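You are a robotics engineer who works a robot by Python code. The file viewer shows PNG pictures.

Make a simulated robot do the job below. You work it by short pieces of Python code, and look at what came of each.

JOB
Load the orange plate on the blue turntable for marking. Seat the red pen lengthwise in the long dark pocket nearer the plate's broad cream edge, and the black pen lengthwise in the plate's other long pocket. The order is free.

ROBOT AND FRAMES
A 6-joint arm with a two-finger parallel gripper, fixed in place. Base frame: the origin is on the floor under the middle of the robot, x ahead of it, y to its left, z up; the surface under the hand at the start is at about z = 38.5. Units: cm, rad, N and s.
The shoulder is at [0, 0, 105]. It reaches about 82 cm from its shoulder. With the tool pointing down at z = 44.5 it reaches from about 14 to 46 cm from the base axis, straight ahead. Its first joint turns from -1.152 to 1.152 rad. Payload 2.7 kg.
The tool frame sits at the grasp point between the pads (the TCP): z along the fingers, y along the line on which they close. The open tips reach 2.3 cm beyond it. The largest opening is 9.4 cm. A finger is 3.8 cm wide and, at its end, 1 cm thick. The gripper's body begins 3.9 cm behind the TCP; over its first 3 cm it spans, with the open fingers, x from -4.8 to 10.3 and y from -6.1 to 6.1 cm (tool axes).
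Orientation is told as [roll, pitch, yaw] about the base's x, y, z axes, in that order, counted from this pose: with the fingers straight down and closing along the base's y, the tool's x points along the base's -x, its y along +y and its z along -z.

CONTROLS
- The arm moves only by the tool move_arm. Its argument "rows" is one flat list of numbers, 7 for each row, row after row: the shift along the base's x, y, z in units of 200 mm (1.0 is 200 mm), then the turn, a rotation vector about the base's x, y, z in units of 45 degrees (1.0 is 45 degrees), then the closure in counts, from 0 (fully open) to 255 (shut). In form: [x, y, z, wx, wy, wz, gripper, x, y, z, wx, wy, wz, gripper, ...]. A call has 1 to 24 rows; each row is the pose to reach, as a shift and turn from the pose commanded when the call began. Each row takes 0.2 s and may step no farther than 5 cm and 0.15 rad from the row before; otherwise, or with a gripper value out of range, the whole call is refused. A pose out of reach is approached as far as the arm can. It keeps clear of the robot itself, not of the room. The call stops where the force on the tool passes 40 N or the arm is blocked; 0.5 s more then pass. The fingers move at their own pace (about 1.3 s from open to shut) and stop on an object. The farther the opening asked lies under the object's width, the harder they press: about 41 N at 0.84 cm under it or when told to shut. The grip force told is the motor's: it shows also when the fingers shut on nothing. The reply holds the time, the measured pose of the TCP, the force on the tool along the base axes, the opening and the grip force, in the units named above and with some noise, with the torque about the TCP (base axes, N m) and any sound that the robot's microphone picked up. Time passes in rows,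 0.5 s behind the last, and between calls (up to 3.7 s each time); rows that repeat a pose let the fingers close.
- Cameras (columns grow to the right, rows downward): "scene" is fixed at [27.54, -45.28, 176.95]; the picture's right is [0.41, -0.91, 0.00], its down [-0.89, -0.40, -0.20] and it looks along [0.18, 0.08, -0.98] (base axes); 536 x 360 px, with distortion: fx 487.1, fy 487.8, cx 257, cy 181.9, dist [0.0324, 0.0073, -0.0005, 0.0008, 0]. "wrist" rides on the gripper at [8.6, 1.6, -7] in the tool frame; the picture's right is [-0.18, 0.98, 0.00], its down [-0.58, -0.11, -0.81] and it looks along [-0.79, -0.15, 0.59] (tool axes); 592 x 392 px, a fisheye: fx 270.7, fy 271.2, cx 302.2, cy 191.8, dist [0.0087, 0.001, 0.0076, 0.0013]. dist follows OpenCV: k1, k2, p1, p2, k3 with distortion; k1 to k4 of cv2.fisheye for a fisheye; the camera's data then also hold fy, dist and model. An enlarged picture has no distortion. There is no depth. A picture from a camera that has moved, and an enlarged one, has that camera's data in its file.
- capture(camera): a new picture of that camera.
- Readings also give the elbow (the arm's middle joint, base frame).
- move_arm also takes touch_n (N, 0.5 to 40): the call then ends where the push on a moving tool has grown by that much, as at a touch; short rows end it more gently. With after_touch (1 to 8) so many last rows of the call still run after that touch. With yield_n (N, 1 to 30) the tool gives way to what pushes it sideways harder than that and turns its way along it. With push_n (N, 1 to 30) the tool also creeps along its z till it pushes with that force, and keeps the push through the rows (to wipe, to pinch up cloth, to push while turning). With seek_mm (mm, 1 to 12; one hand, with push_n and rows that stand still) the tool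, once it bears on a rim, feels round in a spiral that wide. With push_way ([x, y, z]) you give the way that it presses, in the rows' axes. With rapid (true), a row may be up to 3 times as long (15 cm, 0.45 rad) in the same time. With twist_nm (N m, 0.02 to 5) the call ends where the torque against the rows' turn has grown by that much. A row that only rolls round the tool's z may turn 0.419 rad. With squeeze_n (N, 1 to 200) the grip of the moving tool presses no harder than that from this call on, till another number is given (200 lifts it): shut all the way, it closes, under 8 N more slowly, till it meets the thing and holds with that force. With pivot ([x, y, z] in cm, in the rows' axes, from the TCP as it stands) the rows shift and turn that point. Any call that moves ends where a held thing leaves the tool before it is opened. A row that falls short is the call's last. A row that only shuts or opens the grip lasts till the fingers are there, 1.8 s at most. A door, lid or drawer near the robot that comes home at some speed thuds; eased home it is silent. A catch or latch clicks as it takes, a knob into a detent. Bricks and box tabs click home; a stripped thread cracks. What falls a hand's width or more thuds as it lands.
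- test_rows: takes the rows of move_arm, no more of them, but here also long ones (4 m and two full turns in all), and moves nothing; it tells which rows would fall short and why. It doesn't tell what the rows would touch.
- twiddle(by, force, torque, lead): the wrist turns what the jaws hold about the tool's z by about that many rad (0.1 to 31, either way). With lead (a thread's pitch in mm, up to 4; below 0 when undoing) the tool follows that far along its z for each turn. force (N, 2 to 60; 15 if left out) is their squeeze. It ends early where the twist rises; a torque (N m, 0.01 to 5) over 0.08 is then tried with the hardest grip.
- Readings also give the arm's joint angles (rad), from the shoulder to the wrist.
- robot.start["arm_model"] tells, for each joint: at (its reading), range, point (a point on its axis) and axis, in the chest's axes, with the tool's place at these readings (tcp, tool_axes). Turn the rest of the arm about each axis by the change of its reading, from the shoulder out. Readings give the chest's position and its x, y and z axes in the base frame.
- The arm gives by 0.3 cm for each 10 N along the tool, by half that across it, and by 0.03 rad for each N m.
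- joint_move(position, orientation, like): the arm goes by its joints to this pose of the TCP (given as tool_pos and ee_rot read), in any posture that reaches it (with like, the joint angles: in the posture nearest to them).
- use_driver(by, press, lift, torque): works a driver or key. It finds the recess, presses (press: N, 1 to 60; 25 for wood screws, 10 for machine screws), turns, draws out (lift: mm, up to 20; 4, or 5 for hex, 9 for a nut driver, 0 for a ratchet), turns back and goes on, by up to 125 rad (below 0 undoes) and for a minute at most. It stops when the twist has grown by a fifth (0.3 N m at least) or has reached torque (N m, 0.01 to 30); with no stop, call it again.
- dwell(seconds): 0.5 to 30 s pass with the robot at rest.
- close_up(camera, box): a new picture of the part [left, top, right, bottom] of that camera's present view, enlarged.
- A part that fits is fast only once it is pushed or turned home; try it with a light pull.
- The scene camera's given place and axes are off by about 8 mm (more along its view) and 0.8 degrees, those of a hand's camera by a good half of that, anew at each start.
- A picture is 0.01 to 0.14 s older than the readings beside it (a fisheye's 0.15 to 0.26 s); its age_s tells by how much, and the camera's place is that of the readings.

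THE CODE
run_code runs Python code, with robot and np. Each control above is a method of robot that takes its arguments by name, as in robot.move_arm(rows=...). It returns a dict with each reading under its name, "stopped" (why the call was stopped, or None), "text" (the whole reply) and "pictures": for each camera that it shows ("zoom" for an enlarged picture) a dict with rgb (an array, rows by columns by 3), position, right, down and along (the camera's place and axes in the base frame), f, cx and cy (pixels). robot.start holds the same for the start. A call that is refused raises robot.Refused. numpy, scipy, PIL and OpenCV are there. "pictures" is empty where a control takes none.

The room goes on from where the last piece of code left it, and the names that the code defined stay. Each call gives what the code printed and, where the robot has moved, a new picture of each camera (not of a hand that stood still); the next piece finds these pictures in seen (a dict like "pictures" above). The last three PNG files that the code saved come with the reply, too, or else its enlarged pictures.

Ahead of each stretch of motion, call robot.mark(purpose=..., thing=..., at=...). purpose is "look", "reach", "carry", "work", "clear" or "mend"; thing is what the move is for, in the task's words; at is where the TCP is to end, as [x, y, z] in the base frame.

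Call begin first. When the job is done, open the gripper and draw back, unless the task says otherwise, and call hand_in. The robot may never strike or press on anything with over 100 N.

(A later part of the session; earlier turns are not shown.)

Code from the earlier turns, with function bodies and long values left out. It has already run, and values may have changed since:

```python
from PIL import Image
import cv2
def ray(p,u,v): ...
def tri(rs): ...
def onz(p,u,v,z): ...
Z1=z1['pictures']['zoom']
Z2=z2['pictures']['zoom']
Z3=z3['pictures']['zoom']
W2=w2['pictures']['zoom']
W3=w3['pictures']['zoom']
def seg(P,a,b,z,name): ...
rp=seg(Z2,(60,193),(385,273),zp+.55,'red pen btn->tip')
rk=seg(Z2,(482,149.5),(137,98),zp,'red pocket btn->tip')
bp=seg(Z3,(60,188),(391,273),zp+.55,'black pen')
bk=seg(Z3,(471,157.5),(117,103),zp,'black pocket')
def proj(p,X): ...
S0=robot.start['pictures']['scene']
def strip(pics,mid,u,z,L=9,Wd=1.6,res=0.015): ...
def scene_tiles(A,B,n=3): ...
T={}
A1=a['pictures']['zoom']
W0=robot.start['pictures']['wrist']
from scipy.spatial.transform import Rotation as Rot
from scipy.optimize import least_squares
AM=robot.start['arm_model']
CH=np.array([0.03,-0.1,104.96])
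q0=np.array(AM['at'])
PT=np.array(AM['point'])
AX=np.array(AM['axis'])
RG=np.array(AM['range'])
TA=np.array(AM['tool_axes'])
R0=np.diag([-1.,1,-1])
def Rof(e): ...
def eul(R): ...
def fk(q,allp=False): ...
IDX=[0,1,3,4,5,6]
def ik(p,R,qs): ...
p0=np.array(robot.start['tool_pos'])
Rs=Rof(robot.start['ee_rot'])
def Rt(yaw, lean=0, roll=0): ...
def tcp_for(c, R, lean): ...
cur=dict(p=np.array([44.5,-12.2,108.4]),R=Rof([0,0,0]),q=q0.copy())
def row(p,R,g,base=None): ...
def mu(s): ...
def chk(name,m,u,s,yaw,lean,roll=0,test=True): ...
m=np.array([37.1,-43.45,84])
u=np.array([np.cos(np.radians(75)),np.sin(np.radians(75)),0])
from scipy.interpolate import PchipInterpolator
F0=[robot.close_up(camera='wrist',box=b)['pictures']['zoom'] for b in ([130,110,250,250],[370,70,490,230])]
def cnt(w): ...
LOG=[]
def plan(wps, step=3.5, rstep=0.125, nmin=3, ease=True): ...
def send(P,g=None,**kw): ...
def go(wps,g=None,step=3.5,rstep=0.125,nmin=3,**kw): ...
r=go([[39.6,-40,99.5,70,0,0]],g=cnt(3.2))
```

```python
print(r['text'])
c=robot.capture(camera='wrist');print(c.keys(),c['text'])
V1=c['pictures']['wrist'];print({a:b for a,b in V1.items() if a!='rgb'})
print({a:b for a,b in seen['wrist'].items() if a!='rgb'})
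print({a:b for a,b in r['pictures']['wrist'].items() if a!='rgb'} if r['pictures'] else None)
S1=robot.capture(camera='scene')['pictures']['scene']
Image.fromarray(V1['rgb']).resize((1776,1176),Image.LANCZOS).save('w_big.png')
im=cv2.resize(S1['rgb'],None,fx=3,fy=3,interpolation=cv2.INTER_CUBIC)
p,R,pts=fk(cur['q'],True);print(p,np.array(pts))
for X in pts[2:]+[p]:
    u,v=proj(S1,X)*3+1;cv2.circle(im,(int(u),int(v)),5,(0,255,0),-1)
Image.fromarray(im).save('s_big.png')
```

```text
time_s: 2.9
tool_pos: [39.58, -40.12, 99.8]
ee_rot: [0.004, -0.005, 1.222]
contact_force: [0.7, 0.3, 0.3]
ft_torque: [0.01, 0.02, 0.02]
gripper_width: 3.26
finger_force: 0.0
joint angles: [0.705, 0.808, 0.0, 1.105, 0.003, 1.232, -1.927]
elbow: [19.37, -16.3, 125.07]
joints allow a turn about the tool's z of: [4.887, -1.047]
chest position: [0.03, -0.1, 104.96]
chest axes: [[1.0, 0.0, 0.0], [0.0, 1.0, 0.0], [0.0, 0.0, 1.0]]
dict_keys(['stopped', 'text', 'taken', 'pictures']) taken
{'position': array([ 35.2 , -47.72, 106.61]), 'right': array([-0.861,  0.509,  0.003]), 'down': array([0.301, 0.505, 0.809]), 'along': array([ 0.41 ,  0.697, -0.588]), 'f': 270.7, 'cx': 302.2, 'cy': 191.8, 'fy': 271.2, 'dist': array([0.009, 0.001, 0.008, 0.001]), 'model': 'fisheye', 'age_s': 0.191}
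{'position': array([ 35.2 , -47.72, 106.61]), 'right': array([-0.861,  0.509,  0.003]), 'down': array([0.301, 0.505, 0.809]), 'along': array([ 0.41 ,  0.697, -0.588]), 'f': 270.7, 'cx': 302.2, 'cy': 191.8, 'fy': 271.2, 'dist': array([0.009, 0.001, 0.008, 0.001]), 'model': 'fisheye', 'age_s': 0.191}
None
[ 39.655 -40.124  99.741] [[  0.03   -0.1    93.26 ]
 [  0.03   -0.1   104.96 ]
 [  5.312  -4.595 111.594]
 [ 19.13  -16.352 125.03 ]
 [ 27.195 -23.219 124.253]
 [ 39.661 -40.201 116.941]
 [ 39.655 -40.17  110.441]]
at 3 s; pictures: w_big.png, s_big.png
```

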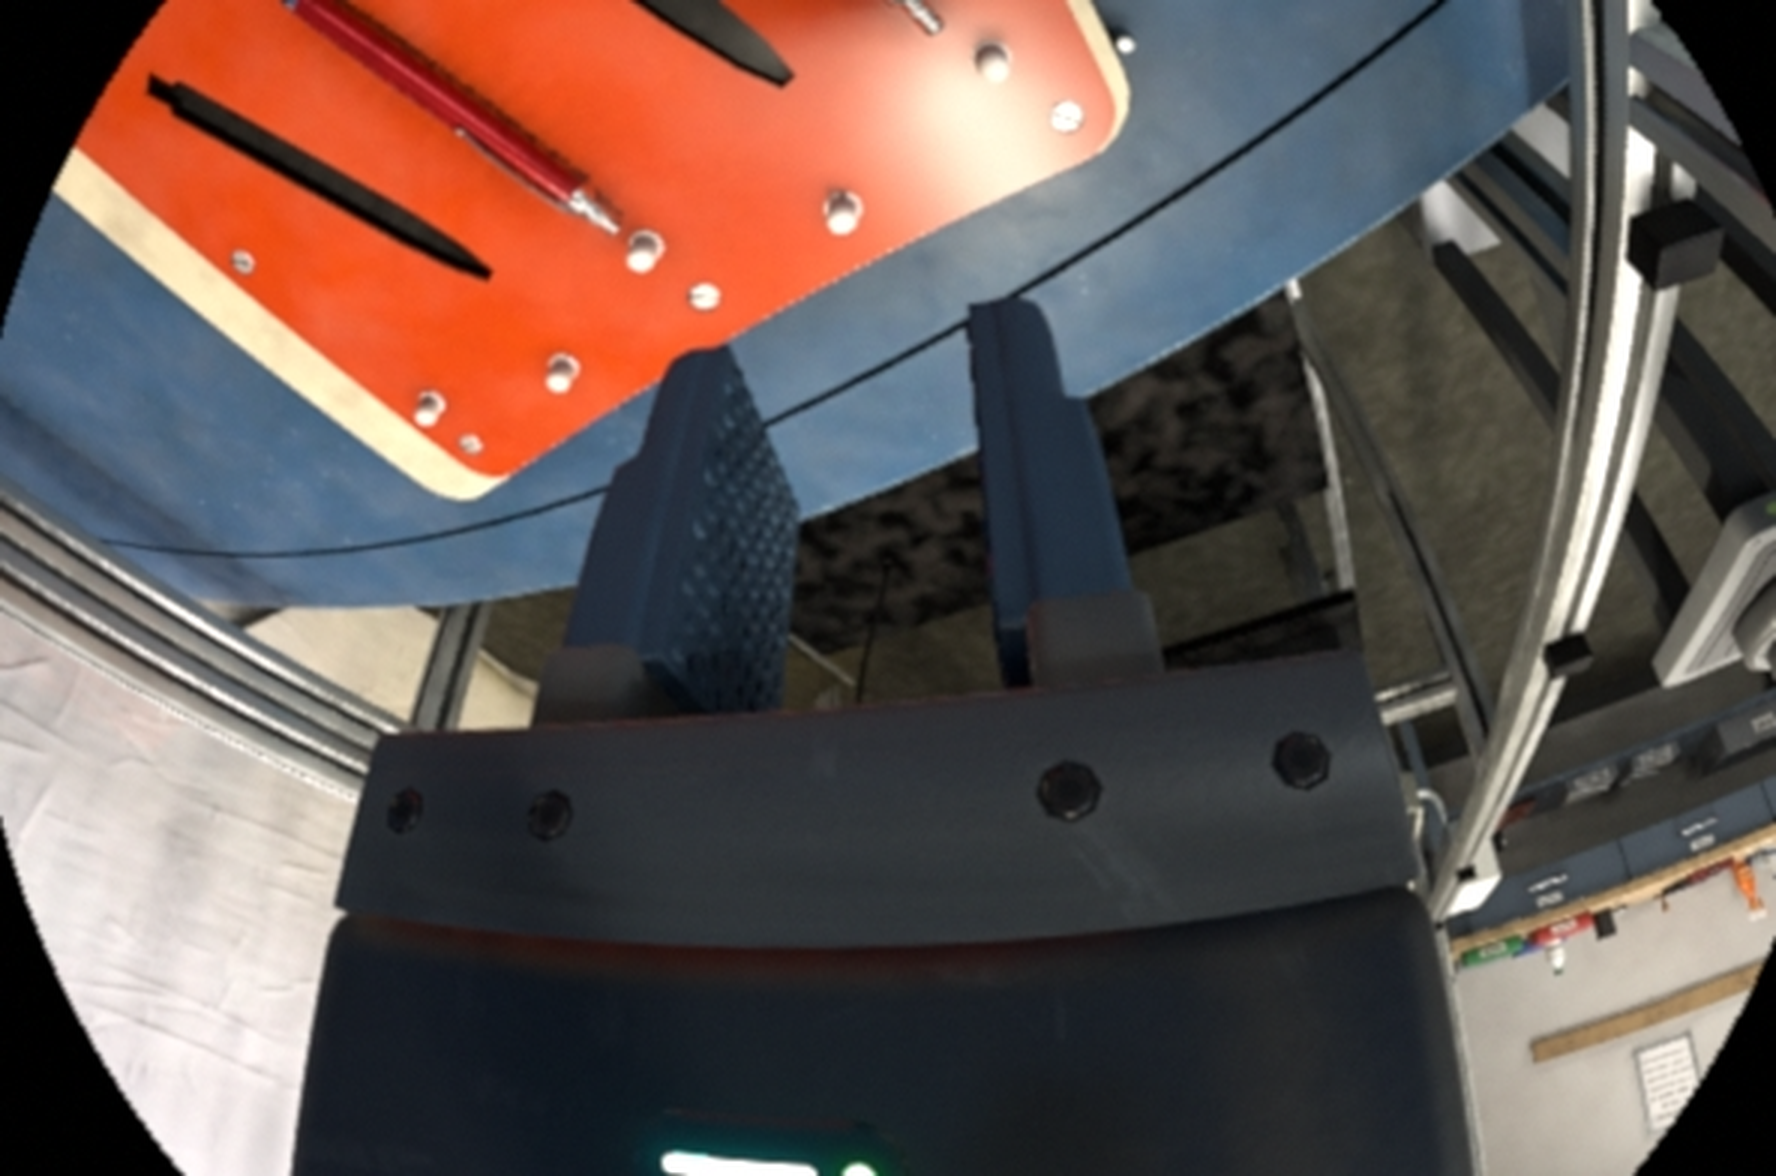

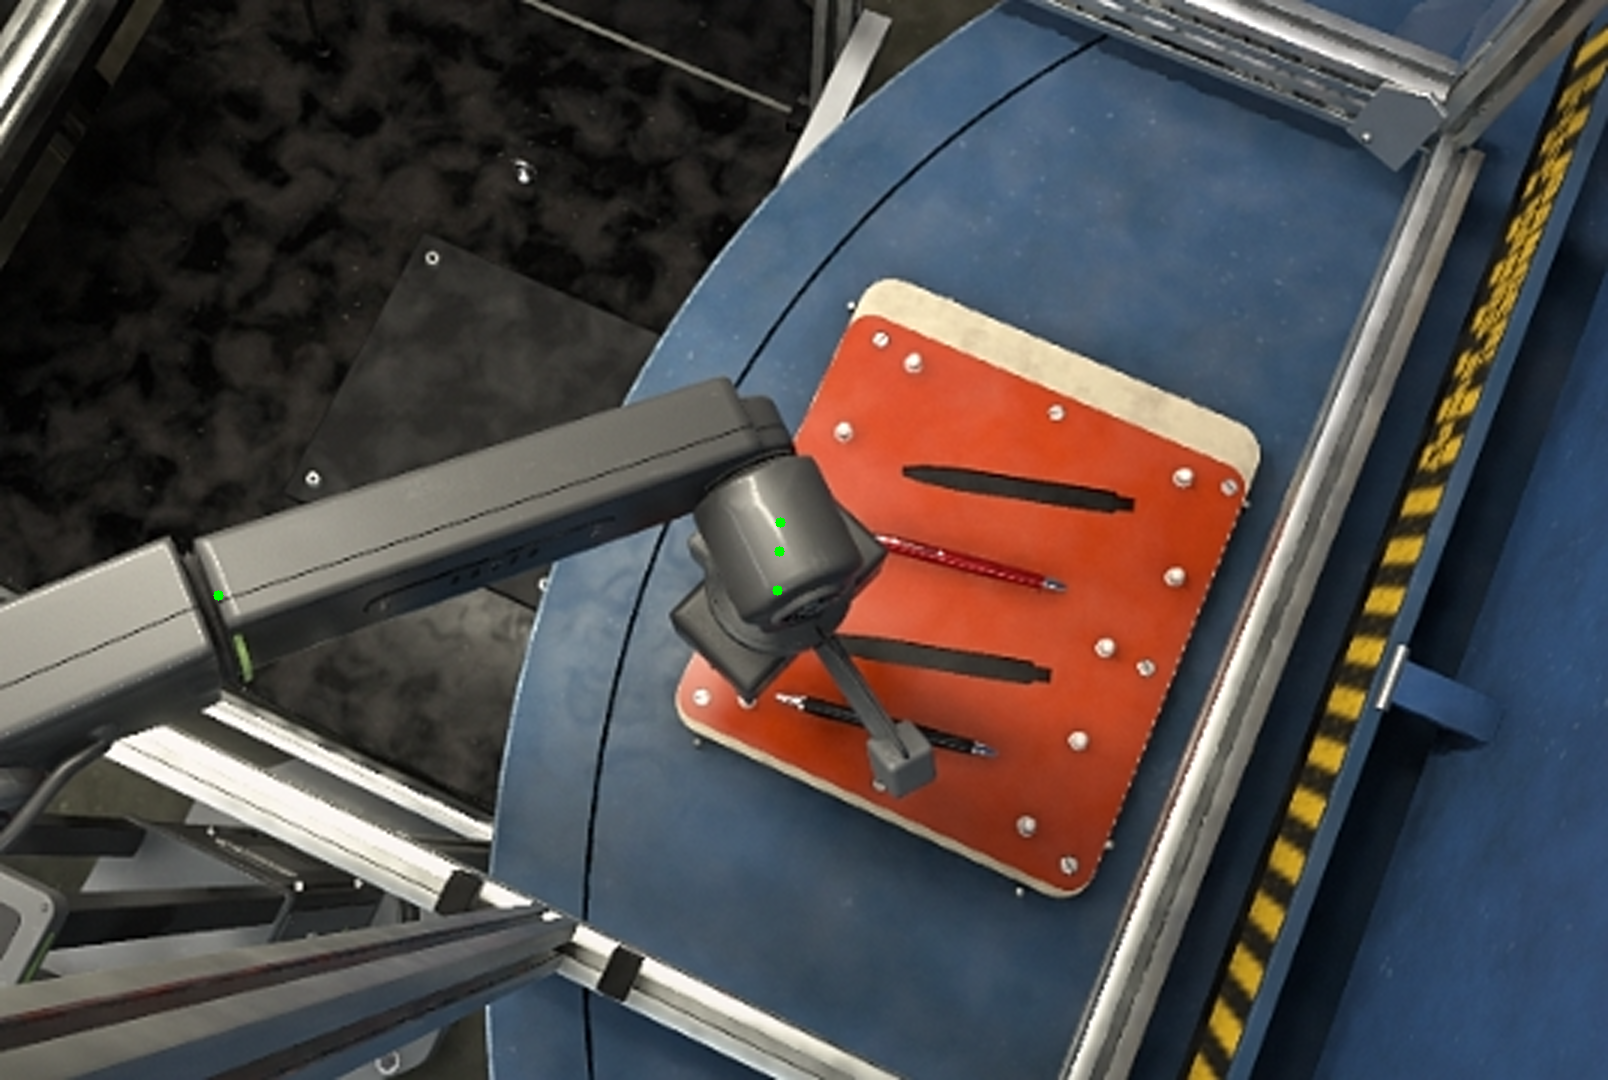

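```python
print('clip',tri([ray(S1,460/3,890/3),ray(V1,1668/3,228/3)]))
from scipy.ndimage import map_coordinates,gaussian_filter1d
M=dict(z=83.8,scr=np.array([onz(Z1,u,v,83.8)[:2] for u,v in [(120,239),(217,286),(319,329),(169,140),(361,223),(217,45),(312.5,85),(406,125)]]),
       pk=np.array([[54.779,-50.651,np.radians(105.6)],[42.238,-49.932,np.radians(105.55)]]),sc=1.0,
       scene=np.zeros(6),wrist=np.array([0.45,0,0,0,0,0.]),dv={})
def camM(p): return np.array([p['right'],p['down'],p['along']]).T
def corr(p,cam,view=None,M_=None):
    m=M_ or M;e=m[cam]+m['dv'].get(view,0);C=camM(p)
    C2=C@Rot.from_rotvec(e[3:]).as_matrix()
    q=dict(p);q.update(position=np.array(p['position'])+C@e[:3],right=C2[:,0],down=C2[:,1],along=C2[:,2]);return q
# pocket half outline (s along to the tip, t half width)
HO=np.array([[-7.645,.475],[-6.53,.475],[-6.34,.775],[4.15,.775],[6.3,.61],[7.645,.3]])
POLY=np.vstack([HO,HO[::-1]*[1,-1]])
def pk_xy(k,st,m=None):
    m=m or M;x,y,a=m['pk'][k];st=np.asarray(st)*m['sc']
    return np.stack([x+st[...,0]*np.cos(a)-st[...,1]*np.sin(a),y+st[...,0]*np.sin(a)+st[...,1]*np.cos(a)],-1)
def xyz(xy,z): return np.concatenate([xy,np.full(xy.shape[:-1]+(1,),z)],-1)
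def ortho(pics,cam,view,x0=31,x1=65,y0=-66,y1=-34,res=.04,z=None):
    return strip([corr(p,cam,view) for p in pics],[(x0+x1)/2,(y0+y1)/2],[0,-1],z or M['z'],(y1-y0)/2,(x1-x0)/2,res)
def tiles(cam,pts,half):
    full=robot.capture(camera=cam)['pictures'][cam];h,w=full['rgb'].shape[:2];out=[];cs=[]
    for X in pts:
        c=proj(corr(full,cam),X)
        if not(0<c[0]<w and 0<c[1]<h): continue
        if cam=='wrist' and (np.hypot(c[0]-302,c[1]-192)>305 or (c[1]>245 and 120<c[0]<470)): continue
        if any(np.abs(c-d).max()<half*.6 for d in cs): continue
        c=np.clip(c,half,[w-half,h-half]).astype(int);cs.append(c)
        try: out.append(robot.close_up(camera=cam,box=[int(c[0]-half),int(c[1]-half),int(c[0]+half),int(c[1]+half)])['pictures']['zoom'])
        except Exception as e: print(e)
    return out,full
def featpts(): return list(xyz(M['scr'],M['z']))+[xyz(pk_xy(k,[s,0]),M['z']) for k in (0,1) for s in (-7,7,-3.5,0,3.5)]
VIEWS={'s':('scene',T['rk']+T['bk']+tiles('scene',list(xyz(M['scr'],M['z']))[:3]+list(xyz(M['scr'],M['z']))[4:],25)[0]),
       'w0':('wrist',[W2,W3]),'w1':('wrist',tiles('wrist',featpts(),45)[0])}
F1=[robot.close_up(camera='wrist',box=b)['pictures']['zoom'] for b in ([190,100,290,200],[290,80,390,180])]
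Image.fromarray(np.hstack([ortho(VIEWS['w0'][1],'wrist','w0'),ortho(VIEWS['w1'][1],'wrist','w1')])).save('o.png')
Image.fromarray(ortho([Z1],'scene','s')).save('o2.png')
```

```text
clip (array([ 17.561, -29.448,  87.817]), [np.float64(0.302341644162963), np.float64(0.30234164416295817)])
at 3 s; pictures: o.png, o2.png
```

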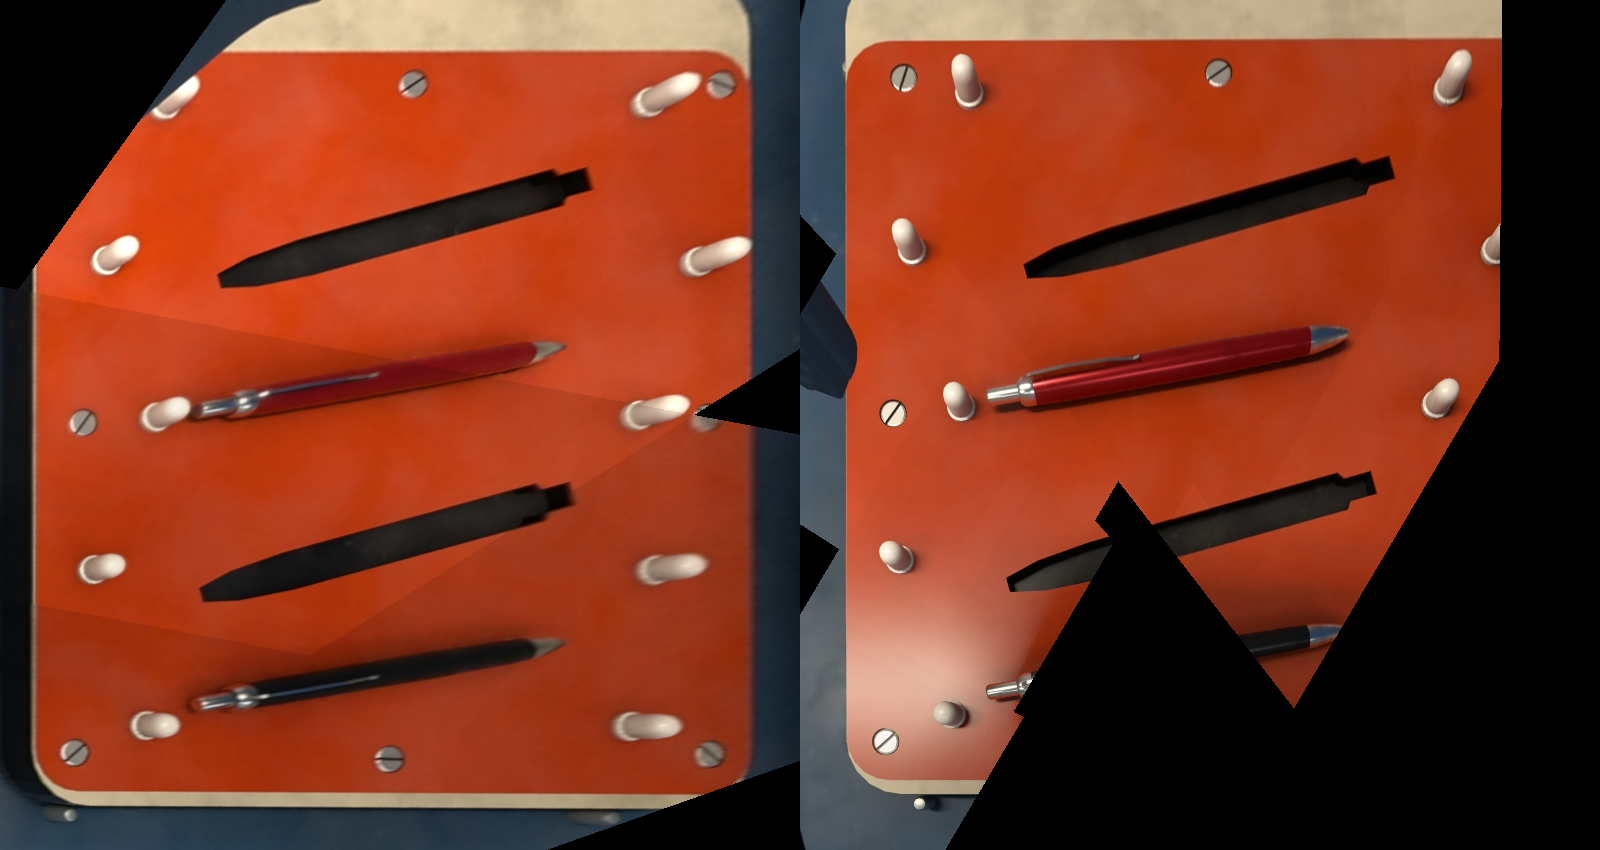

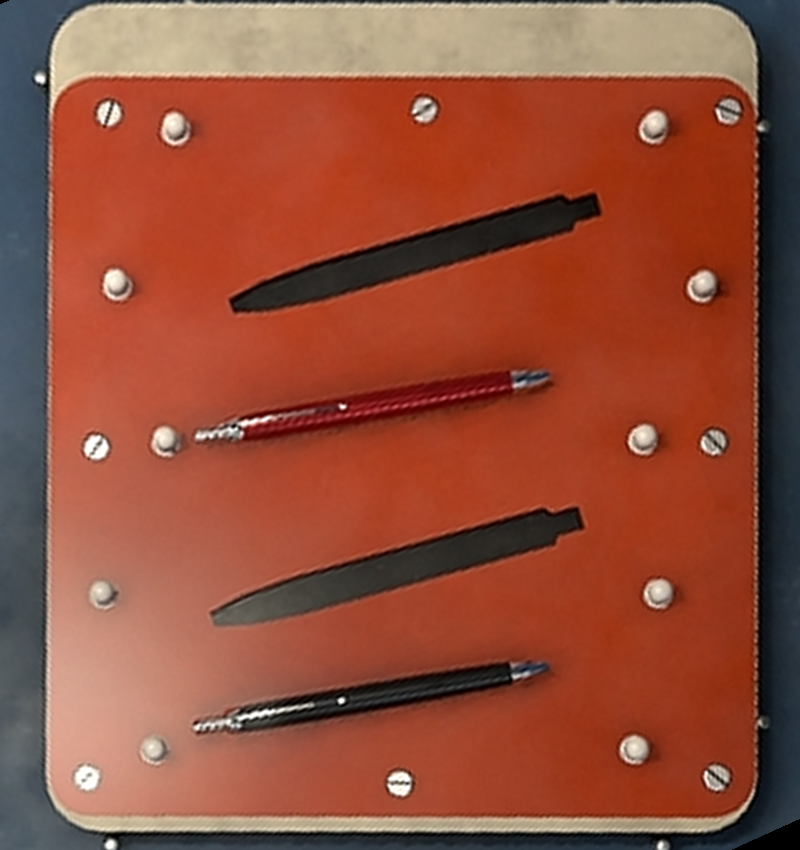

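```python
import copy
def fxy(i,m=None):
    m=m or M
    return m['scr'][i] if i<8 else pk_xy((i-8)//2,[[-7.,0],[7.,0]][i%2],m)
OBS={}
def addobs(view,i,xy,sig):
    cam,pics=VIEWS[view];q=corr(pics[0],cam,view)
    d=camM(q).T@(np.r_[xy,M['z']]-q['position'])
    OBS[view,i]=(d/np.linalg.norm(d),sig)
def o2xy(u,v): return np.array([65-v*.04,-34-u*.04])
for view,L in {'s':{0:(87,777),1:(399,783),2:(716,776),3:(96,447),4:(713,442),5:(108,113),6:(425,110),7:(729,111),8:(583,209),9:(246,301),10:(567,522),11:(227,614)},
 'w0':{0:(75,752),1:(389,759),2:(709,754),3:(83,422),6:(413,84),7:(720,85)},
 'w1':{0:(86,741),3:(93,413),5:(104,78),6:(418,73)}}.items():
    for i,uv in L.items(): addobs(view,i,o2xy(*uv),.06)
EXTRA=[]
def ba(verbose=True):
    vs=[v for v in VIEWS if v!='s' and any(k[0]==v for k in OBS)]
    def un(x): return dict(z=x[0],scr=x[1:17].reshape(8,2),pk=x[17:23].reshape(2,3),sc=x[23],scene=x[24:30],wrist=x[30:36],dv={v:x[36+6*j:42+6*j] for j,v in enumerate(vs)})
    x0=np.r_[M['z'],M['scr'].ravel(),M['pk'].ravel(),M['sc'],M['scene'],M['wrist'],np.concatenate([M['dv'].get(v,np.zeros(6)) for v in vs])]
    def f(x):
        m=un(x);out=[];Q={v:corr(VIEWS[v][1][0],VIEWS[v][0],v,m) for v in vs+['s']}
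        for (v,i),(d,sig) in OBS.items():
            o=Q[v]['position'];D=camM(Q[v])@d
            out+=list(((o+D*(m['z']-o[2])/D[2])[:2]-fxy(i,m))/sig)
        out+=list(m['scene']/[.8,.8,1.5,.014,.014,.014])+list(m['wrist']/[.45,.45,.7,.008,.008,.008])
        for v in vs: out+=list(m['dv'][v]/[.04,.04,.04,.0015,.0015,.0015])
        for e in EXTRA: out+=list(np.atleast_1d(e(m)))
        return np.array(out)
    s=least_squares(f,x0,loss='soft_l1',f_scale=2,x_scale='jac');M.update(un(s.x))
    sd=un(np.sqrt(np.diag(np.linalg.inv(s.jac.T@s.jac))))
    if verbose:
        for k in ['z','pk','sc','scene','wrist']: print(k,M[k],'+-',sd[k])
        print('pk deg',np.degrees(M['pk'][:,2]),'dv',M['dv'])
        rr=s.fun[:2*len(OBS)].reshape(-1,2);print('rms',rr.std(),[(k,x) for k,x in zip(OBS,rr) if np.abs(x).max()>2.5])
def sample(pics,X):
    acc=np.zeros(X.shape[:-1]+(3,));w=np.zeros(X.shape[0])
    for p in pics:
        uv=proj(p,X);h,wd=p['rgb'].shape[:2]
        m=((uv[...,0]>1)&(uv[...,0]<wd-2)&(uv[...,1]>1)&(uv[...,1]<h-2)).all(1)
        if not m.any(): continue
        uv=uv.astype(np.float32)
        acc+=cv2.remap(p['rgb'].astype(np.float32),uv[...,0],uv[...,1],cv2.INTER_LINEAR)*m[:,None,None];w+=m
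    return acc/np.maximum(w,1)[:,None,None],w>0
def outline(i):
    if i<8:
        a=np.linspace(0,2*np.pi,40,endpoint=False);N=np.c_[np.cos(a),np.sin(a)];return M['scr'][i]+.52*N,N
    k=(i-8)//2;P=[];N=[]
    for a,b in zip(POLY,np.roll(POLY,-1,0)):
        l=np.linalg.norm(b-a)
        if l<.5: continue
        for d in np.arange(.12,l-.11,.03 if l<1 else .12):
            c=a+(b-a)*d/l
            if (c[0]>5.2 if i%2 else c[0]<-5.2):
                n=np.array([-(b-a)[1],(b-a)[0]])/l
                P.append(pk_xy(k,c));N.append(pk_xy(k,c+n/M['sc'])-P[-1])
    return np.array(P),np.array(N)
def refine(view,rng=.25,skip=(),verbose=True):
    cam,pics=VIEWS[view];Q=[corr(p,cam,view) for p in pics];t=np.arange(-rng,rng+.001,.01)
    for i in range(12):
        if i in skip: continue
        P,N=outline(i);I,ok=sample(Q,xyz(P[:,None]+t[None,:,None]*N[:,None],M['z']))
        out=I[:,-3:].mean(1);ok&=(out[:,0]>100)&(out[:,0]-out[:,2]>25)
        F=I[...,0]-I[...,2] if i<8 else I[...,0]
        G=gaussian_filter1d(F,3,axis=1,order=1,mode='nearest');j=G.argmax(1);ok&=(G.max(1)>1.5)&(j>2)&(j<len(t)-3)
        if ok.mean()<.75: continue
        A=np.c_[N,np.ones(len(N))][ok];b=t[j][ok]
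        s=least_squares(lambda x:A@x-b,np.zeros(3),loss='cauchy',f_scale=.02);e=np.percentile(np.abs(s.fun),80)
        if verbose: print(view,i,s.x,'%.3f'%e,'%.2f'%ok.mean())
        if e<.045 and abs(s.x[2])<.08: addobs(view,i,fxy(i)+s.x[:2],.015+e/2)
ba(False)
for it in range(2):
    for v in VIEWS: refine(v,verbose=it==1)
    ba(it==1)
def tool_of(p):
    # tool pose that belongs to a wrist picture
    C=camM(p);R=C@CT.T;return np.array(p['position'])-R@OT,R
R1=Rof(r['ee_rot']);CT=R1.T@camM(V1);OT=R1.T@(V1['position']-np.array(r['tool_pos']));print(CT,OT,Rs.T@camM(W0),Rs.T@(W0['position']-p0))
def tray(p,u,v):
    o,d=ray(corr(p,'wrist'),u,v);P,R=tool_of(p);return R.T@(o-P),R.T@d
for p,(u,v),y in [(F0[1],(140,147),4.71),(F0[1],(113,345),4.71),(F0[0],(290,101),-4.71),(F0[0],(431,295),-4.71),(V1,(728/3-.33,345/3-.33),-1.63),(V1,(800/3-.33,510/3-.33),-1.63)]:
    o,d=tray(p,u,v);print(o+d*(y-o[1])/d[1],o+d*(2.3-o[2])/d[2])
o,d=tray(V1,969/3-.33,305/3-.33);print(o+d*(2.3-o[2])/d[2],o)
Image.fromarray(np.hstack([F1[0]['rgb'],F1[1]['rgb']])).save('f.png')
```

```text
s 0 [0.    0.005 0.036] 0.005 1.00
s 2 [0.002 0.012 0.04 ] 0.006 1.00
s 4 [0.001 0.008 0.036] 0.005 1.00
s 5 [0.    0.007 0.035] 0.004 1.00
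s 6 [0.005 0.003 0.035] 0.006 1.00
s 7 [0.002 0.015 0.035] 0.005 1.00
s 8 [0.001 0.004 0.003] 0.005 1.00
s 9 [-0.011  0.014  0.001] 0.004 1.00
s 10 [ 0.007 -0.002  0.006] 0.003 1.00
s 11 [-0.004  0.007  0.002] 0.006 1.00
w0 0 [0.001 0.027 0.041] 0.020 1.00
w0 1 [-0.006 -0.009  0.036] 0.020 1.00
w0 2 [-0.016  0.001  0.041] 0.036 1.00
w0 3 [-0.006  0.01   0.025] 0.006 1.00
w0 6 [-0.006  0.011  0.029] 0.018 1.00
w0 7 [-0.005 -0.008  0.032] 0.024 1.00
w0 8 [ 0.     0.008 -0.015] 0.008 1.00
w0 9 [-0.002 -0.005 -0.012] 0.006 1.00
w0 10 [-0.007  0.044 -0.005] 0.027 1.00
w0 11 [ 0.003 -0.012 -0.004] 0.004 1.00
w1 0 [-0.002 -0.006  0.035] 0.004 1.00
w1 3 [-0.001 -0.009  0.032] 0.004 1.00
w1 5 [-0.003 -0.002  0.032] 0.005 1.00
w1 6 [-0.004 -0.     0.032] 0.012 1.00
w1 8 [ 0.007  0.003 -0.007] 0.005 1.00
w1 9 [-0.002  0.007 -0.008] 0.007 1.00
w1 10 [ 0.006 -0.004 -0.005] 0.000 1.00
w1 11 [-0.011  0.005  0.001] 0.004 1.00
z 83.46358349975067 +- 0.524312740187122
pk [[ 56.338 -49.976   1.843]
 [ 43.732 -49.286   1.843]] +- [[0.162 0.202 0.007]
 [0.21  0.229 0.007]]
sc 1.0005989629420489 +- 0.008904638107526458
scene [ 0.266 -0.265  0.481  0.013 -0.003 -0.002] +- [0.449 0.44  0.81  0.005 0.005 0.007]
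wrist [ 0.445  0.101  0.235 -0.001  0.006  0.004] +- [0.229 0.413 0.371 0.001 0.005 0.004]
pk deg [105.605 105.577] dv {'w0': array([ 0.   ,  0.002,  0.001,  0.   ,  0.001, -0.001]), 'w1': array([ 0.003, -0.002, -0.   , -0.   , -0.001,  0.001])}
rms 0.39899612497990183 []
[[-0.184 -0.582 -0.792]
 [ 0.983 -0.107 -0.15 ]
 [ 0.002 -0.806  0.592]] [ 8.605  1.546 -6.847] [[-0.183 -0.581 -0.793]
 [ 0.983 -0.107 -0.149]
 [ 0.002 -0.807  0.591]] [ 8.569  1.67  -6.936]
[1.882 4.71  2.368] [1.93  4.689 2.3  ]
[-1.781  4.71   2.385] [-1.688  4.684  2.3  ]
[ 2.005 -4.71   2.209] [ 1.942 -4.777  2.3  ]
[-1.635 -4.71   2.225] [-1.717 -4.765  2.3  ]
[ 2.145 -1.63   2.011] [ 1.943 -1.747  2.3  ]
[-1.429 -1.63   2.055] [-1.698 -1.729  2.3  ]
[1.94  1.653 2.3  ] [ 8.279  1.94  -6.786]
at 3 s; pictures: f.png
```

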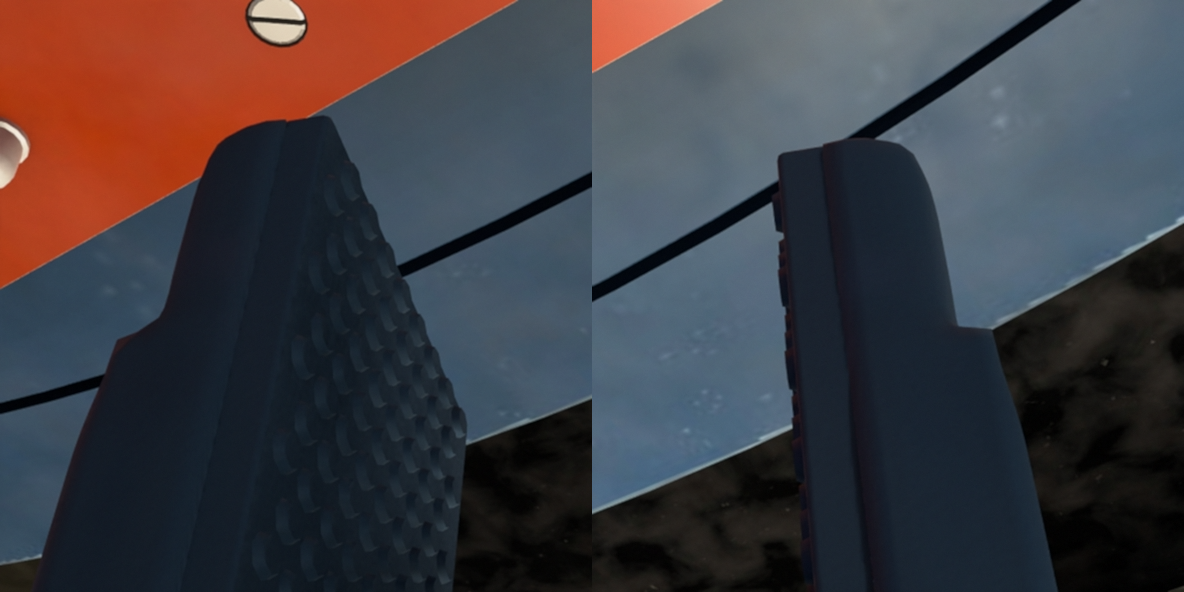

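```python
def pens_scene():
    z=M['z']+.565
    return seg(corr(Z2,'scene'),(60,193),(385,273),z,'red'),seg(corr(Z3,'scene'),(60,188),(391,273),z,'black')
rp,bp=pens_scene()
m,u=mu(bp);c=m+2.3*u
print(ik(np.r_[c[:2],86],Rt(100),cur['q']),ik(np.r_[pk_xy(1,[2.3,0]),86],Rt(-74.4),[.8,1.3,0,.5,0,1.3,.5]))
robot.mark(purpose='reach',thing='black pen',at=[float(c[0]),float(c[1]),86.0])
r=go([[c[0],c[1],91.0,100,0,0]])
def newview(name,skip=(),half=50,more=(),verbose=True):
    t,full=tiles('wrist',featpts()+list(more),half);VIEWS[name]=('wrist',t);FULL[name]=full
    refine(name,skip=skip,verbose=False);ba(False);refine(name,skip=skip,verbose=verbose);ba(verbose)
    P,R=tool_of(full);print('tool from picture',P,eul(R))
FULL={'w0':W0,'w1':V1}
OT=np.array([8.59,1.61,-6.92])
newview('w2',more=[m+s*u for s in (-7,-3.5,0,3.5,7)])
Image.fromarray(ortho(VIEWS['w2'][1],'wrist','w2')).save('o.png')
```

```text
red [ 48.777 -41.3    84.029] [ 51.363 -55.494  84.029] mid [ 50.07  -48.397  84.029] len 14.43 ang -79.67
black [ 37.247 -41.234  84.029] [ 39.774 -55.399  84.029] mid [ 38.511 -48.316  84.029] len 14.39 ang -79.88
(array([ 0.838,  1.364,  0.   ,  0.469,  0.   ,  1.309, -2.584]), np.float64(5.252713201561967e-14)) (array([0.752, 1.366, 0.   , 0.465, 0.   , 1.31 , 0.546]), np.float64(2.9322449412834126e-14))
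{'time_s': 4.9, 'tool_pos': [38.94, -50.53, 91.1], 'ee_rot': [0.002, -0.005, 1.748], 'contact_force': [0.1, 0.4, 0.5], 'gripper_width': 3.26, 'finger_force': 0.1, 'joint angles': [0.838, 1.307, 0.0, 0.424, 0.0, 1.414, -2.585]}
cmd [ 38.915 -50.581  91.   ] [0.    0.    1.745]
z 83.46357372736354 +- 0.5243121748453914
pk [[ 56.338 -49.976   1.843]
 [ 43.732 -49.286   1.843]] +- [[0.162 0.202 0.007]
 [0.21  0.229 0.007]]
sc 1.0005989294387165 +- 0.008904616550801095
scene [ 0.266 -0.265  0.481  0.013 -0.003 -0.002] +- [0.449 0.44  0.81  0.005 0.005 0.007]
wrist [ 0.445  0.101  0.235 -0.001  0.006  0.004] +- [0.229 0.413 0.371 0.001 0.005 0.004]
pk deg [105.605 105.577] dv {'w0': array([ 0.   ,  0.002,  0.001,  0.   ,  0.001, -0.001]), 'w1': array([ 0.003, -0.002, -0.   , -0.   , -0.001,  0.001])}
rms 0.3989960572392547 []
tool from picture [ 38.928 -50.55   91.04 ] [ 0.004 -0.005  1.747]
at 5 s; pictures: scene, wrist, o.png
```

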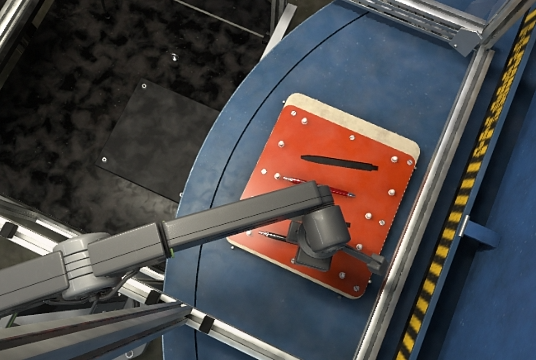

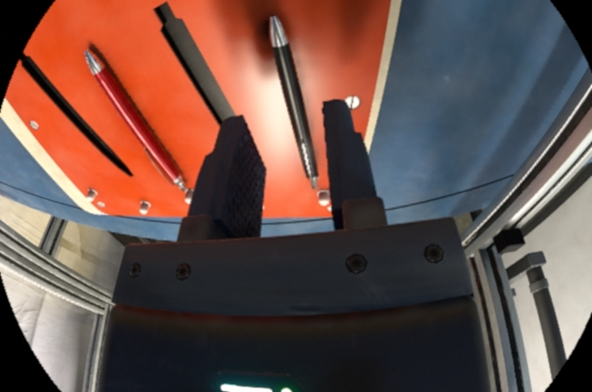

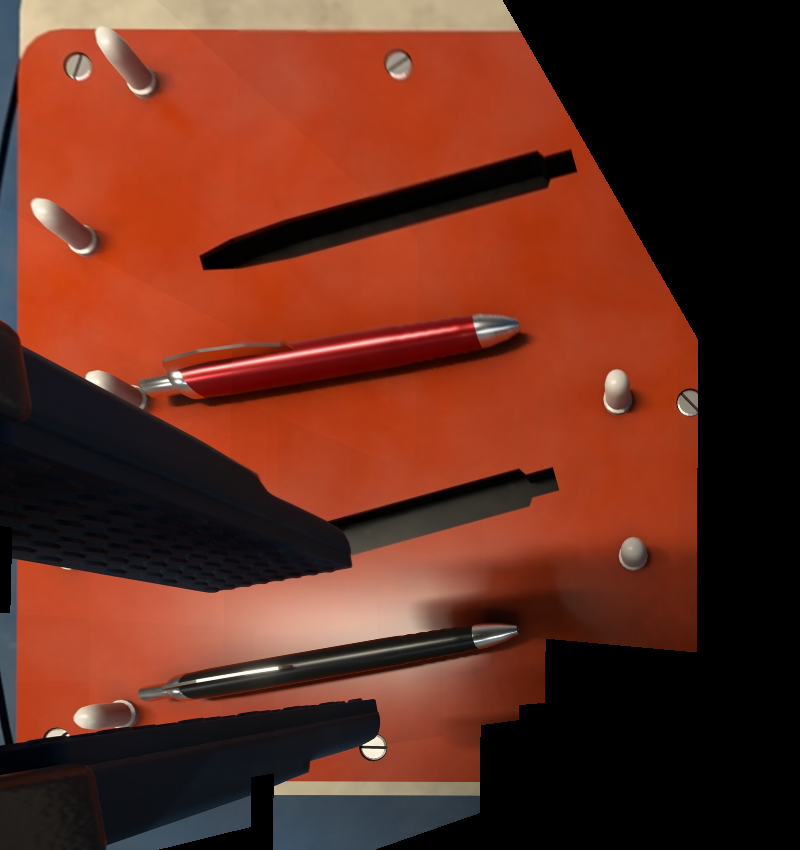

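```python
for i,uv in {5:(77.5,66),6:(398,64),1:(373.5,747.5),4:(691,402)}.items(): addobs('w2',i,o2xy(*uv),.05)
ba(False)
for it in range(2):
    for v in VIEWS: refine(v,verbose=(it==1 and v=='w2'))
    ba(it==1)
def fingers():
    for p,(u,v),y in [(F0[1],(140,147),4.71),(F0[1],(113,345),4.71),(F0[0],(290,101),-4.71),(F0[0],(431,295),-4.71),(F1[0],(328,115),-1.63),(F1[0],(467,420),-1.63),(F1[1],(779-592,154),1.63)]:
        o,d=tray(p,u,v);print(y,o+d*(2.3-o[2])/d[2])
fingers()
rp,bp=pens_scene()
def wstrip(view,m,u,z,**k):
    im=strip([corr(p,VIEWS[view][0],view) for p in VIEWS[view][1]],m,u,z,**k).copy();h,w=im.shape[:2]
    im[h//2,::6]=[0,255,0]
    for s in (-7.2,0,7.2): im[::4,int(w/2+s/.015)]=[0,255,0]
    return im
Image.fromarray(np.vstack([wstrip('w2',*mu(bp),M['z']+.565),wstrip('w2',*mu(rp),M['z']+.565),wstrip('w1',*mu(rp),M['z']+.565)])).save('o.png')
```

```text
w2 5 [-0.006 -0.004  0.029] 0.011 1.00
w2 6 [-0.016 -0.004  0.037] 0.028 1.00
w2 8 [-0.001 -0.009 -0.018] 0.005 1.00
w2 9 [ 0.002  0.021 -0.01 ] 0.006 1.00
w2 10 [-0.005  0.019  0.   ] 0.000 1.00
z 83.67320025261928 +- 0.520348172950191
pk [[ 56.004 -49.608   1.83 ]
 [ 43.536 -48.774   1.83 ]] +- [[0.111 0.091 0.006]
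 [0.124 0.122 0.006]]
sc 0.9896617398838359 +- 0.0046919057165174735
scene [ 0.082 -0.304  1.182  0.014 -0.004  0.01 ] +- [0.442 0.407 0.618 0.004 0.005 0.006]
wrist [ 0.744  0.251  0.559 -0.001 -0.003  0.011] +- [0.177 0.418 0.335 0.001 0.005 0.004]
pk deg [104.843 104.876] dv {'w0': array([-0.021, -0.005, -0.002,  0.001,  0.   , -0.   ]), 'w1': array([ 0.043,  0.062,  0.032, -0.002, -0.   ,  0.002]), 'w2': array([-0.013, -0.049, -0.028,  0.001, -0.   , -0.001])}
rms 0.4598563852023275 []
4.71 [1.483 4.91  2.3  ]
4.71 [-2.136  4.863  2.3  ]
-4.71 [ 1.605 -4.558  2.3  ]
-4.71 [-2.055 -4.588  2.3  ]
-1.63 [ 1.565 -1.507  2.3  ]
-1.63 [-2.031 -1.518  2.3  ]
1.63 [1.525 1.876 2.3  ]
red [ 48.631 -40.937  84.238] [ 51.01  -55.017  84.238] mid [ 49.821 -47.977  84.238] len 14.28 ang -80.41
black [ 37.214 -40.736  84.238] [ 39.544 -54.788  84.238] mid [ 38.379 -47.762  84.238] len 14.24 ang -80.59
at 5 s; pictures: o.png
```

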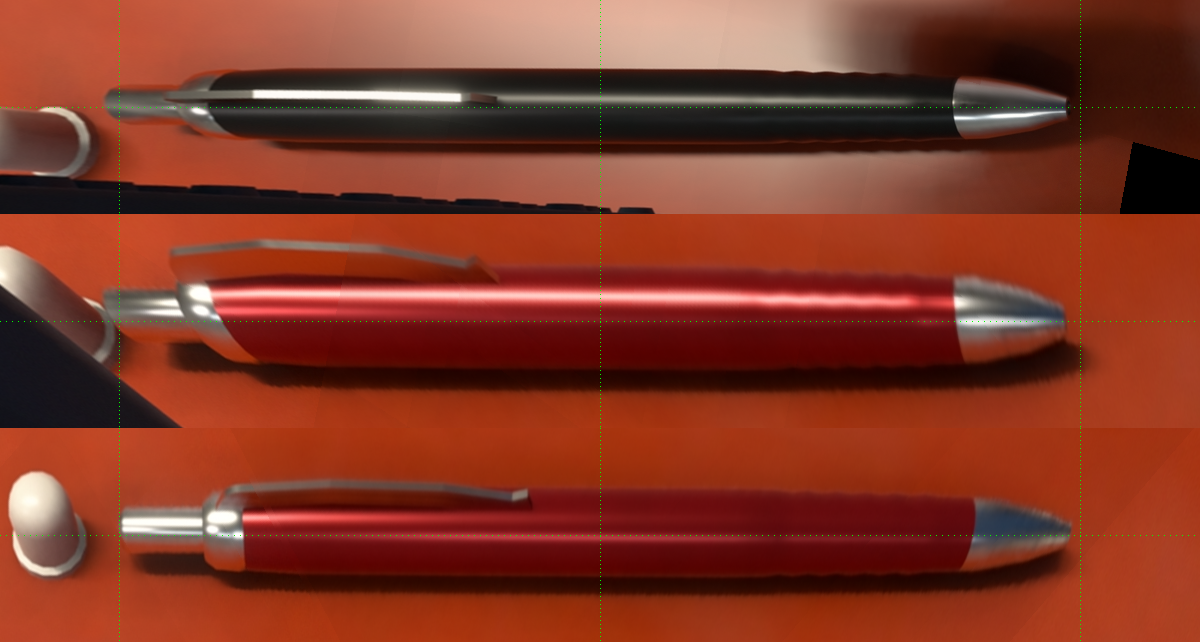

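```python
OT=np.array([8.59,1.62,-6.96]);CT=Rot.from_matrix(np.array([[-.183,-.5815,-.7925],[.983,-.107,-.1495],[.002,-.8065,.5915]])).as_matrix()
FC=[(F0[1],(140,147),4.71,1),(F0[1],(113,345),4.71,-1),(F0[0],(290,101),-4.71,1),(F0[0],(431,295),-4.71,-1),(F1[0],(328,115),-1.63,1),(F1[0],(467,420),-1.63,-1),(F1[1],(779-592,154),1.63,1)]
def camtool(m=None):
    e=(m or M)['wrist'];return OT+CT@e[:3],CT@Rot.from_rotvec(e[3:]).as_matrix()
def fcon(m):
    o,C=camtool(m);out=[]
    for p,(u,v),y,sx in FC:
        d=C@[(u-p['cx'])/p['f'],(v-p['cy'])/p['f'],1];X=o+d*(2.28-o[2])/d[2]
        out+=[(X[0]-sx*1.84)/.06,(X[1]-y-.06*np.sign(y))/.04]
    return out
EXTRA[:]=[fcon]
DVS=np.array([.09,.09,.09,.003,.003,.003])
def ba(verbose=True):
    vs=[v for v in VIEWS if v!='s' and any(k[0]==v for k in OBS)]
    def un(x): return dict(z=x[0],scr=x[1:17].reshape(8,2),pk=x[17:23].reshape(2,3),sc=x[23],scene=x[24:30],wrist=x[30:36],dv={v:x[36+6*j:42+6*j] for j,v in enumerate(vs)})
    x0=np.r_[M['z'],M['scr'].ravel(),M['pk'].ravel(),M['sc'],M['scene'],M['wrist'],np.concatenate([M['dv'].get(v,np.zeros(6)) for v in vs])]
    def f(x):
        m=un(x);out=[];Q={v:corr(VIEWS[v][1][0],VIEWS[v][0],v,m) for v in vs+['s']}
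        for (v,i),(d,sig) in OBS.items():
            o=Q[v]['position'];D=camM(Q[v])@d
            out+=list(((o+D*(m['z']-o[2])/D[2])[:2]-fxy(i,m))/sig)
        out+=list(m['scene']/[.8,.8,1.5,.014,.014,.014])+list(m['wrist']/[.45,.45,.7,.008,.008,.008])
        for v in vs: out+=list(m['dv'][v]/DVS)
        for e in EXTRA: out+=list(np.atleast_1d(e(m)))
        return np.array(out)
    s=least_squares(f,x0,loss='soft_l1',f_scale=2,x_scale='jac');M.update(un(s.x))
    sd=un(np.sqrt(np.diag(np.linalg.inv(s.jac.T@s.jac))))
    if verbose:
        for k in ['z','pk','sc','scene','wrist']: print(k,M[k],'+-',sd[k])
        print('pk deg',np.degrees(M['pk'][:,2]))
        for v in vs: C=camM(VIEWS[v][1][0]);print(v,'dv world',C@M['dv'][v][:3],C@M['dv'][v][3:])
        rr=s.fun[:2*len(OBS)].reshape(-1,2);print('rms',rr.std(),[(k,x) for k,x in zip(OBS,rr) if np.abs(x).max()>2.5])
ba();fingers();rp,bp=pens_scene()
for i in range(3):
    c_=robot.capture(camera='wrist')['pictures']['wrist'];P,R=tool_of(c_);print(P,eul(R)*1000)
```

```text
z 83.67673974033043 +- 0.09807608905660595
pk [[ 56.212 -49.74    1.842]
 [ 43.702 -49.049   1.842]] +- [[0.092 0.091 0.003]
 [0.074 0.078 0.003]]
sc 0.992598784974631 +- 0.00310439320345956
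scene [ 0.292 -0.34   0.95   0.013 -0.004 -0.002] +- [0.451 0.441 0.24  0.005 0.005 0.003]
wrist [ 0.435  0.109  0.278 -0.001  0.006  0.004] +- [0.04  0.029 0.05  0.002 0.003 0.002]
pk deg [105.552 105.561]
w0 dv world [ 0.013 -0.038  0.001] [-0.     0.     0.001]
w1 dv world [0.005 0.157 0.05 ] [ 0.002  0.001 -0.001]
w2 dv world [-0.02  -0.11  -0.045] [-0.001 -0.001  0.001]
rms 0.42928778169226783 []
4.71 [1.81  4.773 2.3  ]
4.71 [-1.847  4.77   2.3  ]
-4.71 [ 1.816 -4.796  2.3  ]
-4.71 [-1.884 -4.783  2.3  ]
-1.63 [ 1.814 -1.711  2.3  ]
-1.63 [-1.821 -1.679  2.3  ]
1.63 [1.815 1.708 2.3  ]
red [ 48.715 -41.13   84.242] [ 51.272 -55.219  84.242] mid [ 49.994 -48.175  84.242] len 14.32 ang -79.71
black [ 37.269 -41.061  84.242] [ 39.772 -55.123  84.242] mid [ 38.52  -48.092  84.242] len 14.28 ang -79.91
[ 38.942 -50.551  90.996] [   4.195   -4.975 1746.227]
[ 38.942 -50.551  90.996] [   4.195   -4.975 1746.227]
[ 38.942 -50.551  90.996] [   4.195   -4.975 1746.227]
at 5 s; pictures: none, as the robot has not moved
```

```python
m,u=mu(bp);c=m+2.3*u
robot.mark(purpose='reach',thing='black pen',at=[float(c[0]),float(c[1]),86.17])
r=go([[c[0],c[1],86.17,100.1,0,0]],step=1.5,touch_n=6)
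newview('w3',more=[m+s*u for s in (-7,-3.5,0,3.5,7)])
rp,bp=pens_scene()
Image.fromarray(np.vstack([wstrip('w3',*mu(bp),M['z']+.55),wstrip('w3',*mu(rp),M['z']+.55)])).save('o.png')
```

```text
{'time_s': 7.2, 'tool_pos': [38.97, -50.31, 86.23], 'ee_rot': [0.002, -0.005, 1.746], 'contact_force': [0.2, 0.0, -0.3], 'gripper_width': 3.26, 'finger_force': 0.1, 'joint angles': [0.834, 1.36, 0.0, 0.471, 0.0, 1.314, -2.58]}
cmd [ 38.923 -50.357  86.17 ] [0.    0.    1.747]
z 83.67673974033043 +- 0.09807608905660595
pk [[ 56.212 -49.74    1.842]
 [ 43.702 -49.049   1.842]] +- [[0.092 0.091 0.003]
 [0.074 0.078 0.003]]
sc 0.992598784974631 +- 0.00310439320345956
scene [ 0.292 -0.34   0.95   0.013 -0.004 -0.002] +- [0.451 0.441 0.24  0.005 0.005 0.003]
wrist [ 0.435  0.109  0.278 -0.001  0.006  0.004] +- [0.04  0.029 0.05  0.002 0.003 0.002]
pk deg [105.552 105.561]
w0 dv world [ 0.013 -0.038  0.001] [-0.     0.     0.001]
w1 dv world [0.005 0.157 0.05 ] [ 0.002  0.001 -0.001]
w2 dv world [-0.02  -0.11  -0.045] [-0.001 -0.001  0.001]
rms 0.42928778169226783 []
tool from picture [ 38.87  -50.351  86.149] [ 0.005 -0.002  1.744]
red [ 48.715 -41.13   84.242] [ 51.272 -55.219  84.242] mid [ 49.994 -48.175  84.242] len 14.32 ang -79.71
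black [ 37.269 -41.061  84.242] [ 39.772 -55.123  84.242] mid [ 38.52  -48.092  84.242] len 14.28 ang -79.91
at 7 s; pictures: scene, wrist, o.png
```

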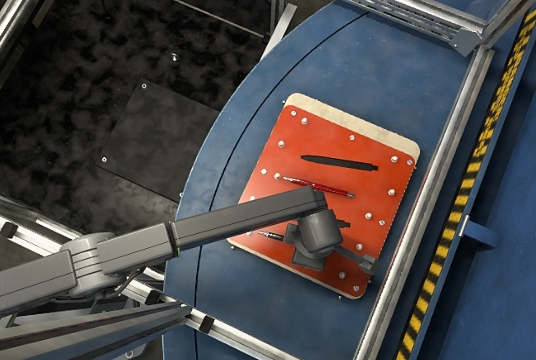

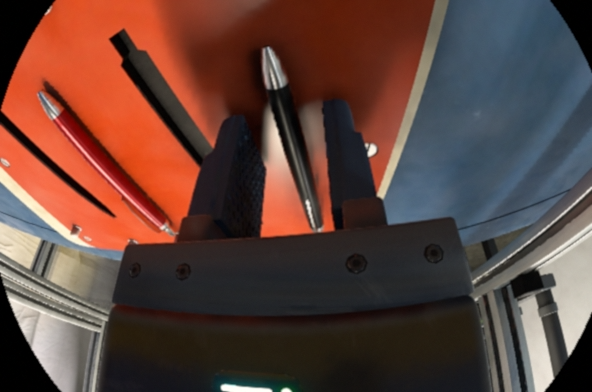

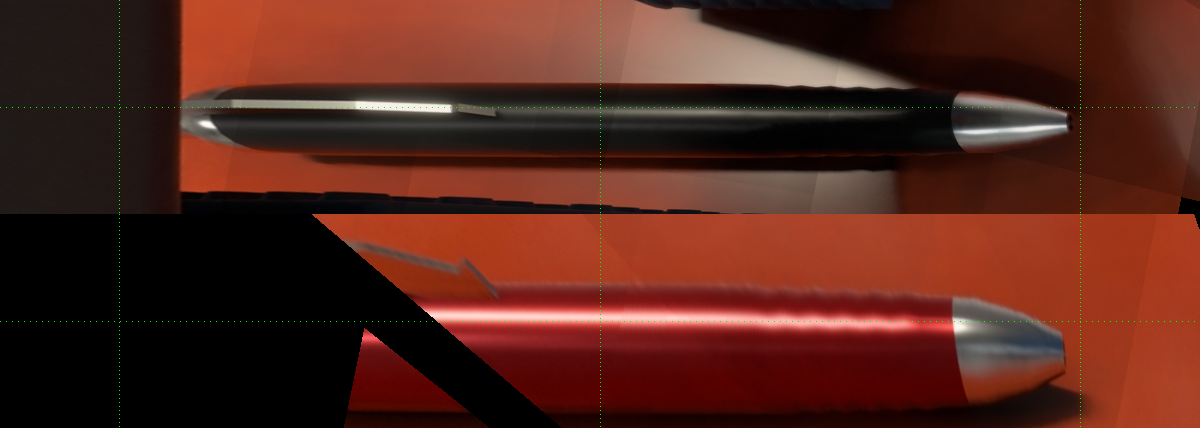

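```python
def seed(view,skip=()):
    # coarse match of each feature against the scene's top view
    cam,pics=VIEWS[view];Q=[corr(p,cam,view) for p in pics];Sq=[corr(Z1,'scene')]
    for i in range(12):
        if i in skip: continue
        c=fxy(i);h=1.0 if i<8 else 1.4
        A=strip(Sq,c,[0,-1],M['z'],h,h,.025);B=strip(Q,c,[0,-1],M['z'],h+.9,h+.9,.025)
        ft=lambda I:(I[...,0].astype(np.float32)-I[...,2])
        R=cv2.matchTemplate(ft(B),ft(A),cv2.TM_CCOEFF_NORMED);_,mx,_,(du,dv)=cv2.minMaxLoc(R)
        if mx>.85: addobs(view,i,c+[-(dv*.025-.9),-(du*.025-.9)],.06)
def fitview(name,skip=(),verbose=True):
    seed(name,skip);ba(False);refine(name,skip=skip,verbose=False);ba(False);refine(name,skip=skip,verbose=verbose);ba(verbose)
    print('used',[(k[1],round(v[1],3)) for k,v in OBS.items() if k[0]==name])
    P,R=vtool(name);print('tool by vision',P,eul(R),'cmd',cur['p'],eul(cur['R']))
def vtool(name):
    q=corr(FULL[name],'wrist',name);o,C=camtool();R=camM(q)@C.T;return q['position']-R@o,R
def newview(name,skip=(),half=50,more=(),verbose=True):
    t,full=tiles('wrist',featpts()+list(more),half);VIEWS[name]=('wrist',t);FULL[name]=full
    fitview(name,skip,verbose)
fitview('w3')
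for v in ['w1','w2','w3']:
    P,R=vtool(v);print(v,P,eul(R),'tips',P+R@[0,0,2.28])
rp,bp=pens_scene()
Image.fromarray(np.vstack([wstrip('w3',*mu(bp),M['z']+.55),wstrip('w3',*mu(rp),M['z']+.55)])).save('o.png')
Image.fromarray(ortho(VIEWS['w3'][1],'wrist','w3')).save('o2.png')
```

```text
w3 5 [0.014 0.004 0.036] 0.026 1.00
w3 6 [0.013 0.007 0.03 ] 0.014 1.00
w3 9 [ 0.005  0.001 -0.021] 0.005 1.00
w3 10 [0. 0. 0.] 0.000 1.00
z 83.60886381223561 +- 0.07895703452694797
pk [[ 56.149 -49.76    1.84 ]
 [ 43.631 -49.048   1.841]] +- [[0.084 0.077 0.003]
 [0.07  0.063 0.003]]
sc 0.993120269491381 +- 0.0026778364739178185
scene [ 0.289 -0.238  0.938  0.014 -0.005 -0.   ] +- [0.446 0.43  0.223 0.005 0.005 0.003]
wrist [ 0.447  0.1    0.268 -0.002  0.005  0.005] +- [0.038 0.027 0.049 0.002 0.003 0.002]
pk deg [105.445 105.463]
w0 dv world [ 0.013 -0.016 -0.027] [0.001 0.001 0.001]
w1 dv world [-0.048  0.166  0.003] [ 0.002  0.002 -0.002]
w2 dv world [-0.094 -0.099 -0.1  ] [-0.001 -0.     0.001]
w3 dv world [ 0.121 -0.058  0.113] [ 0.001 -0.001  0.001]
rms 0.4169470058472229 []
used [(5, np.float64(0.028)), (6, np.float64(0.022)), (9, np.float64(0.018)), (10, np.float64(0.015))]
tool by vision [ 38.99  -50.398  86.275] [ 0.003 -0.003  1.745] cmd [ 38.923 -50.357  86.17 ] [0.    0.    1.747]
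w1 [ 39.602 -39.993  99.693] [ 0.006 -0.006  1.22 ] tips [ 39.593 -39.976  97.413]
w2 [ 38.843 -50.659  90.884] [ 0.004 -0.003  1.747] tips [ 38.832 -50.653  88.604]
w3 [ 38.99  -50.398  86.275] [ 0.003 -0.003  1.745] tips [ 38.982 -50.392  83.995]
red [ 48.662 -41.132  84.174] [ 51.195 -55.235  84.174] mid [ 49.928 -48.184  84.174] len 14.33 ang -79.82
black [ 37.207 -41.045  84.174] [ 39.687 -55.12   84.174] mid [ 38.447 -48.082  84.174] len 14.29 ang -80.01
at 7 s; pictures: o.png, o2.png
```

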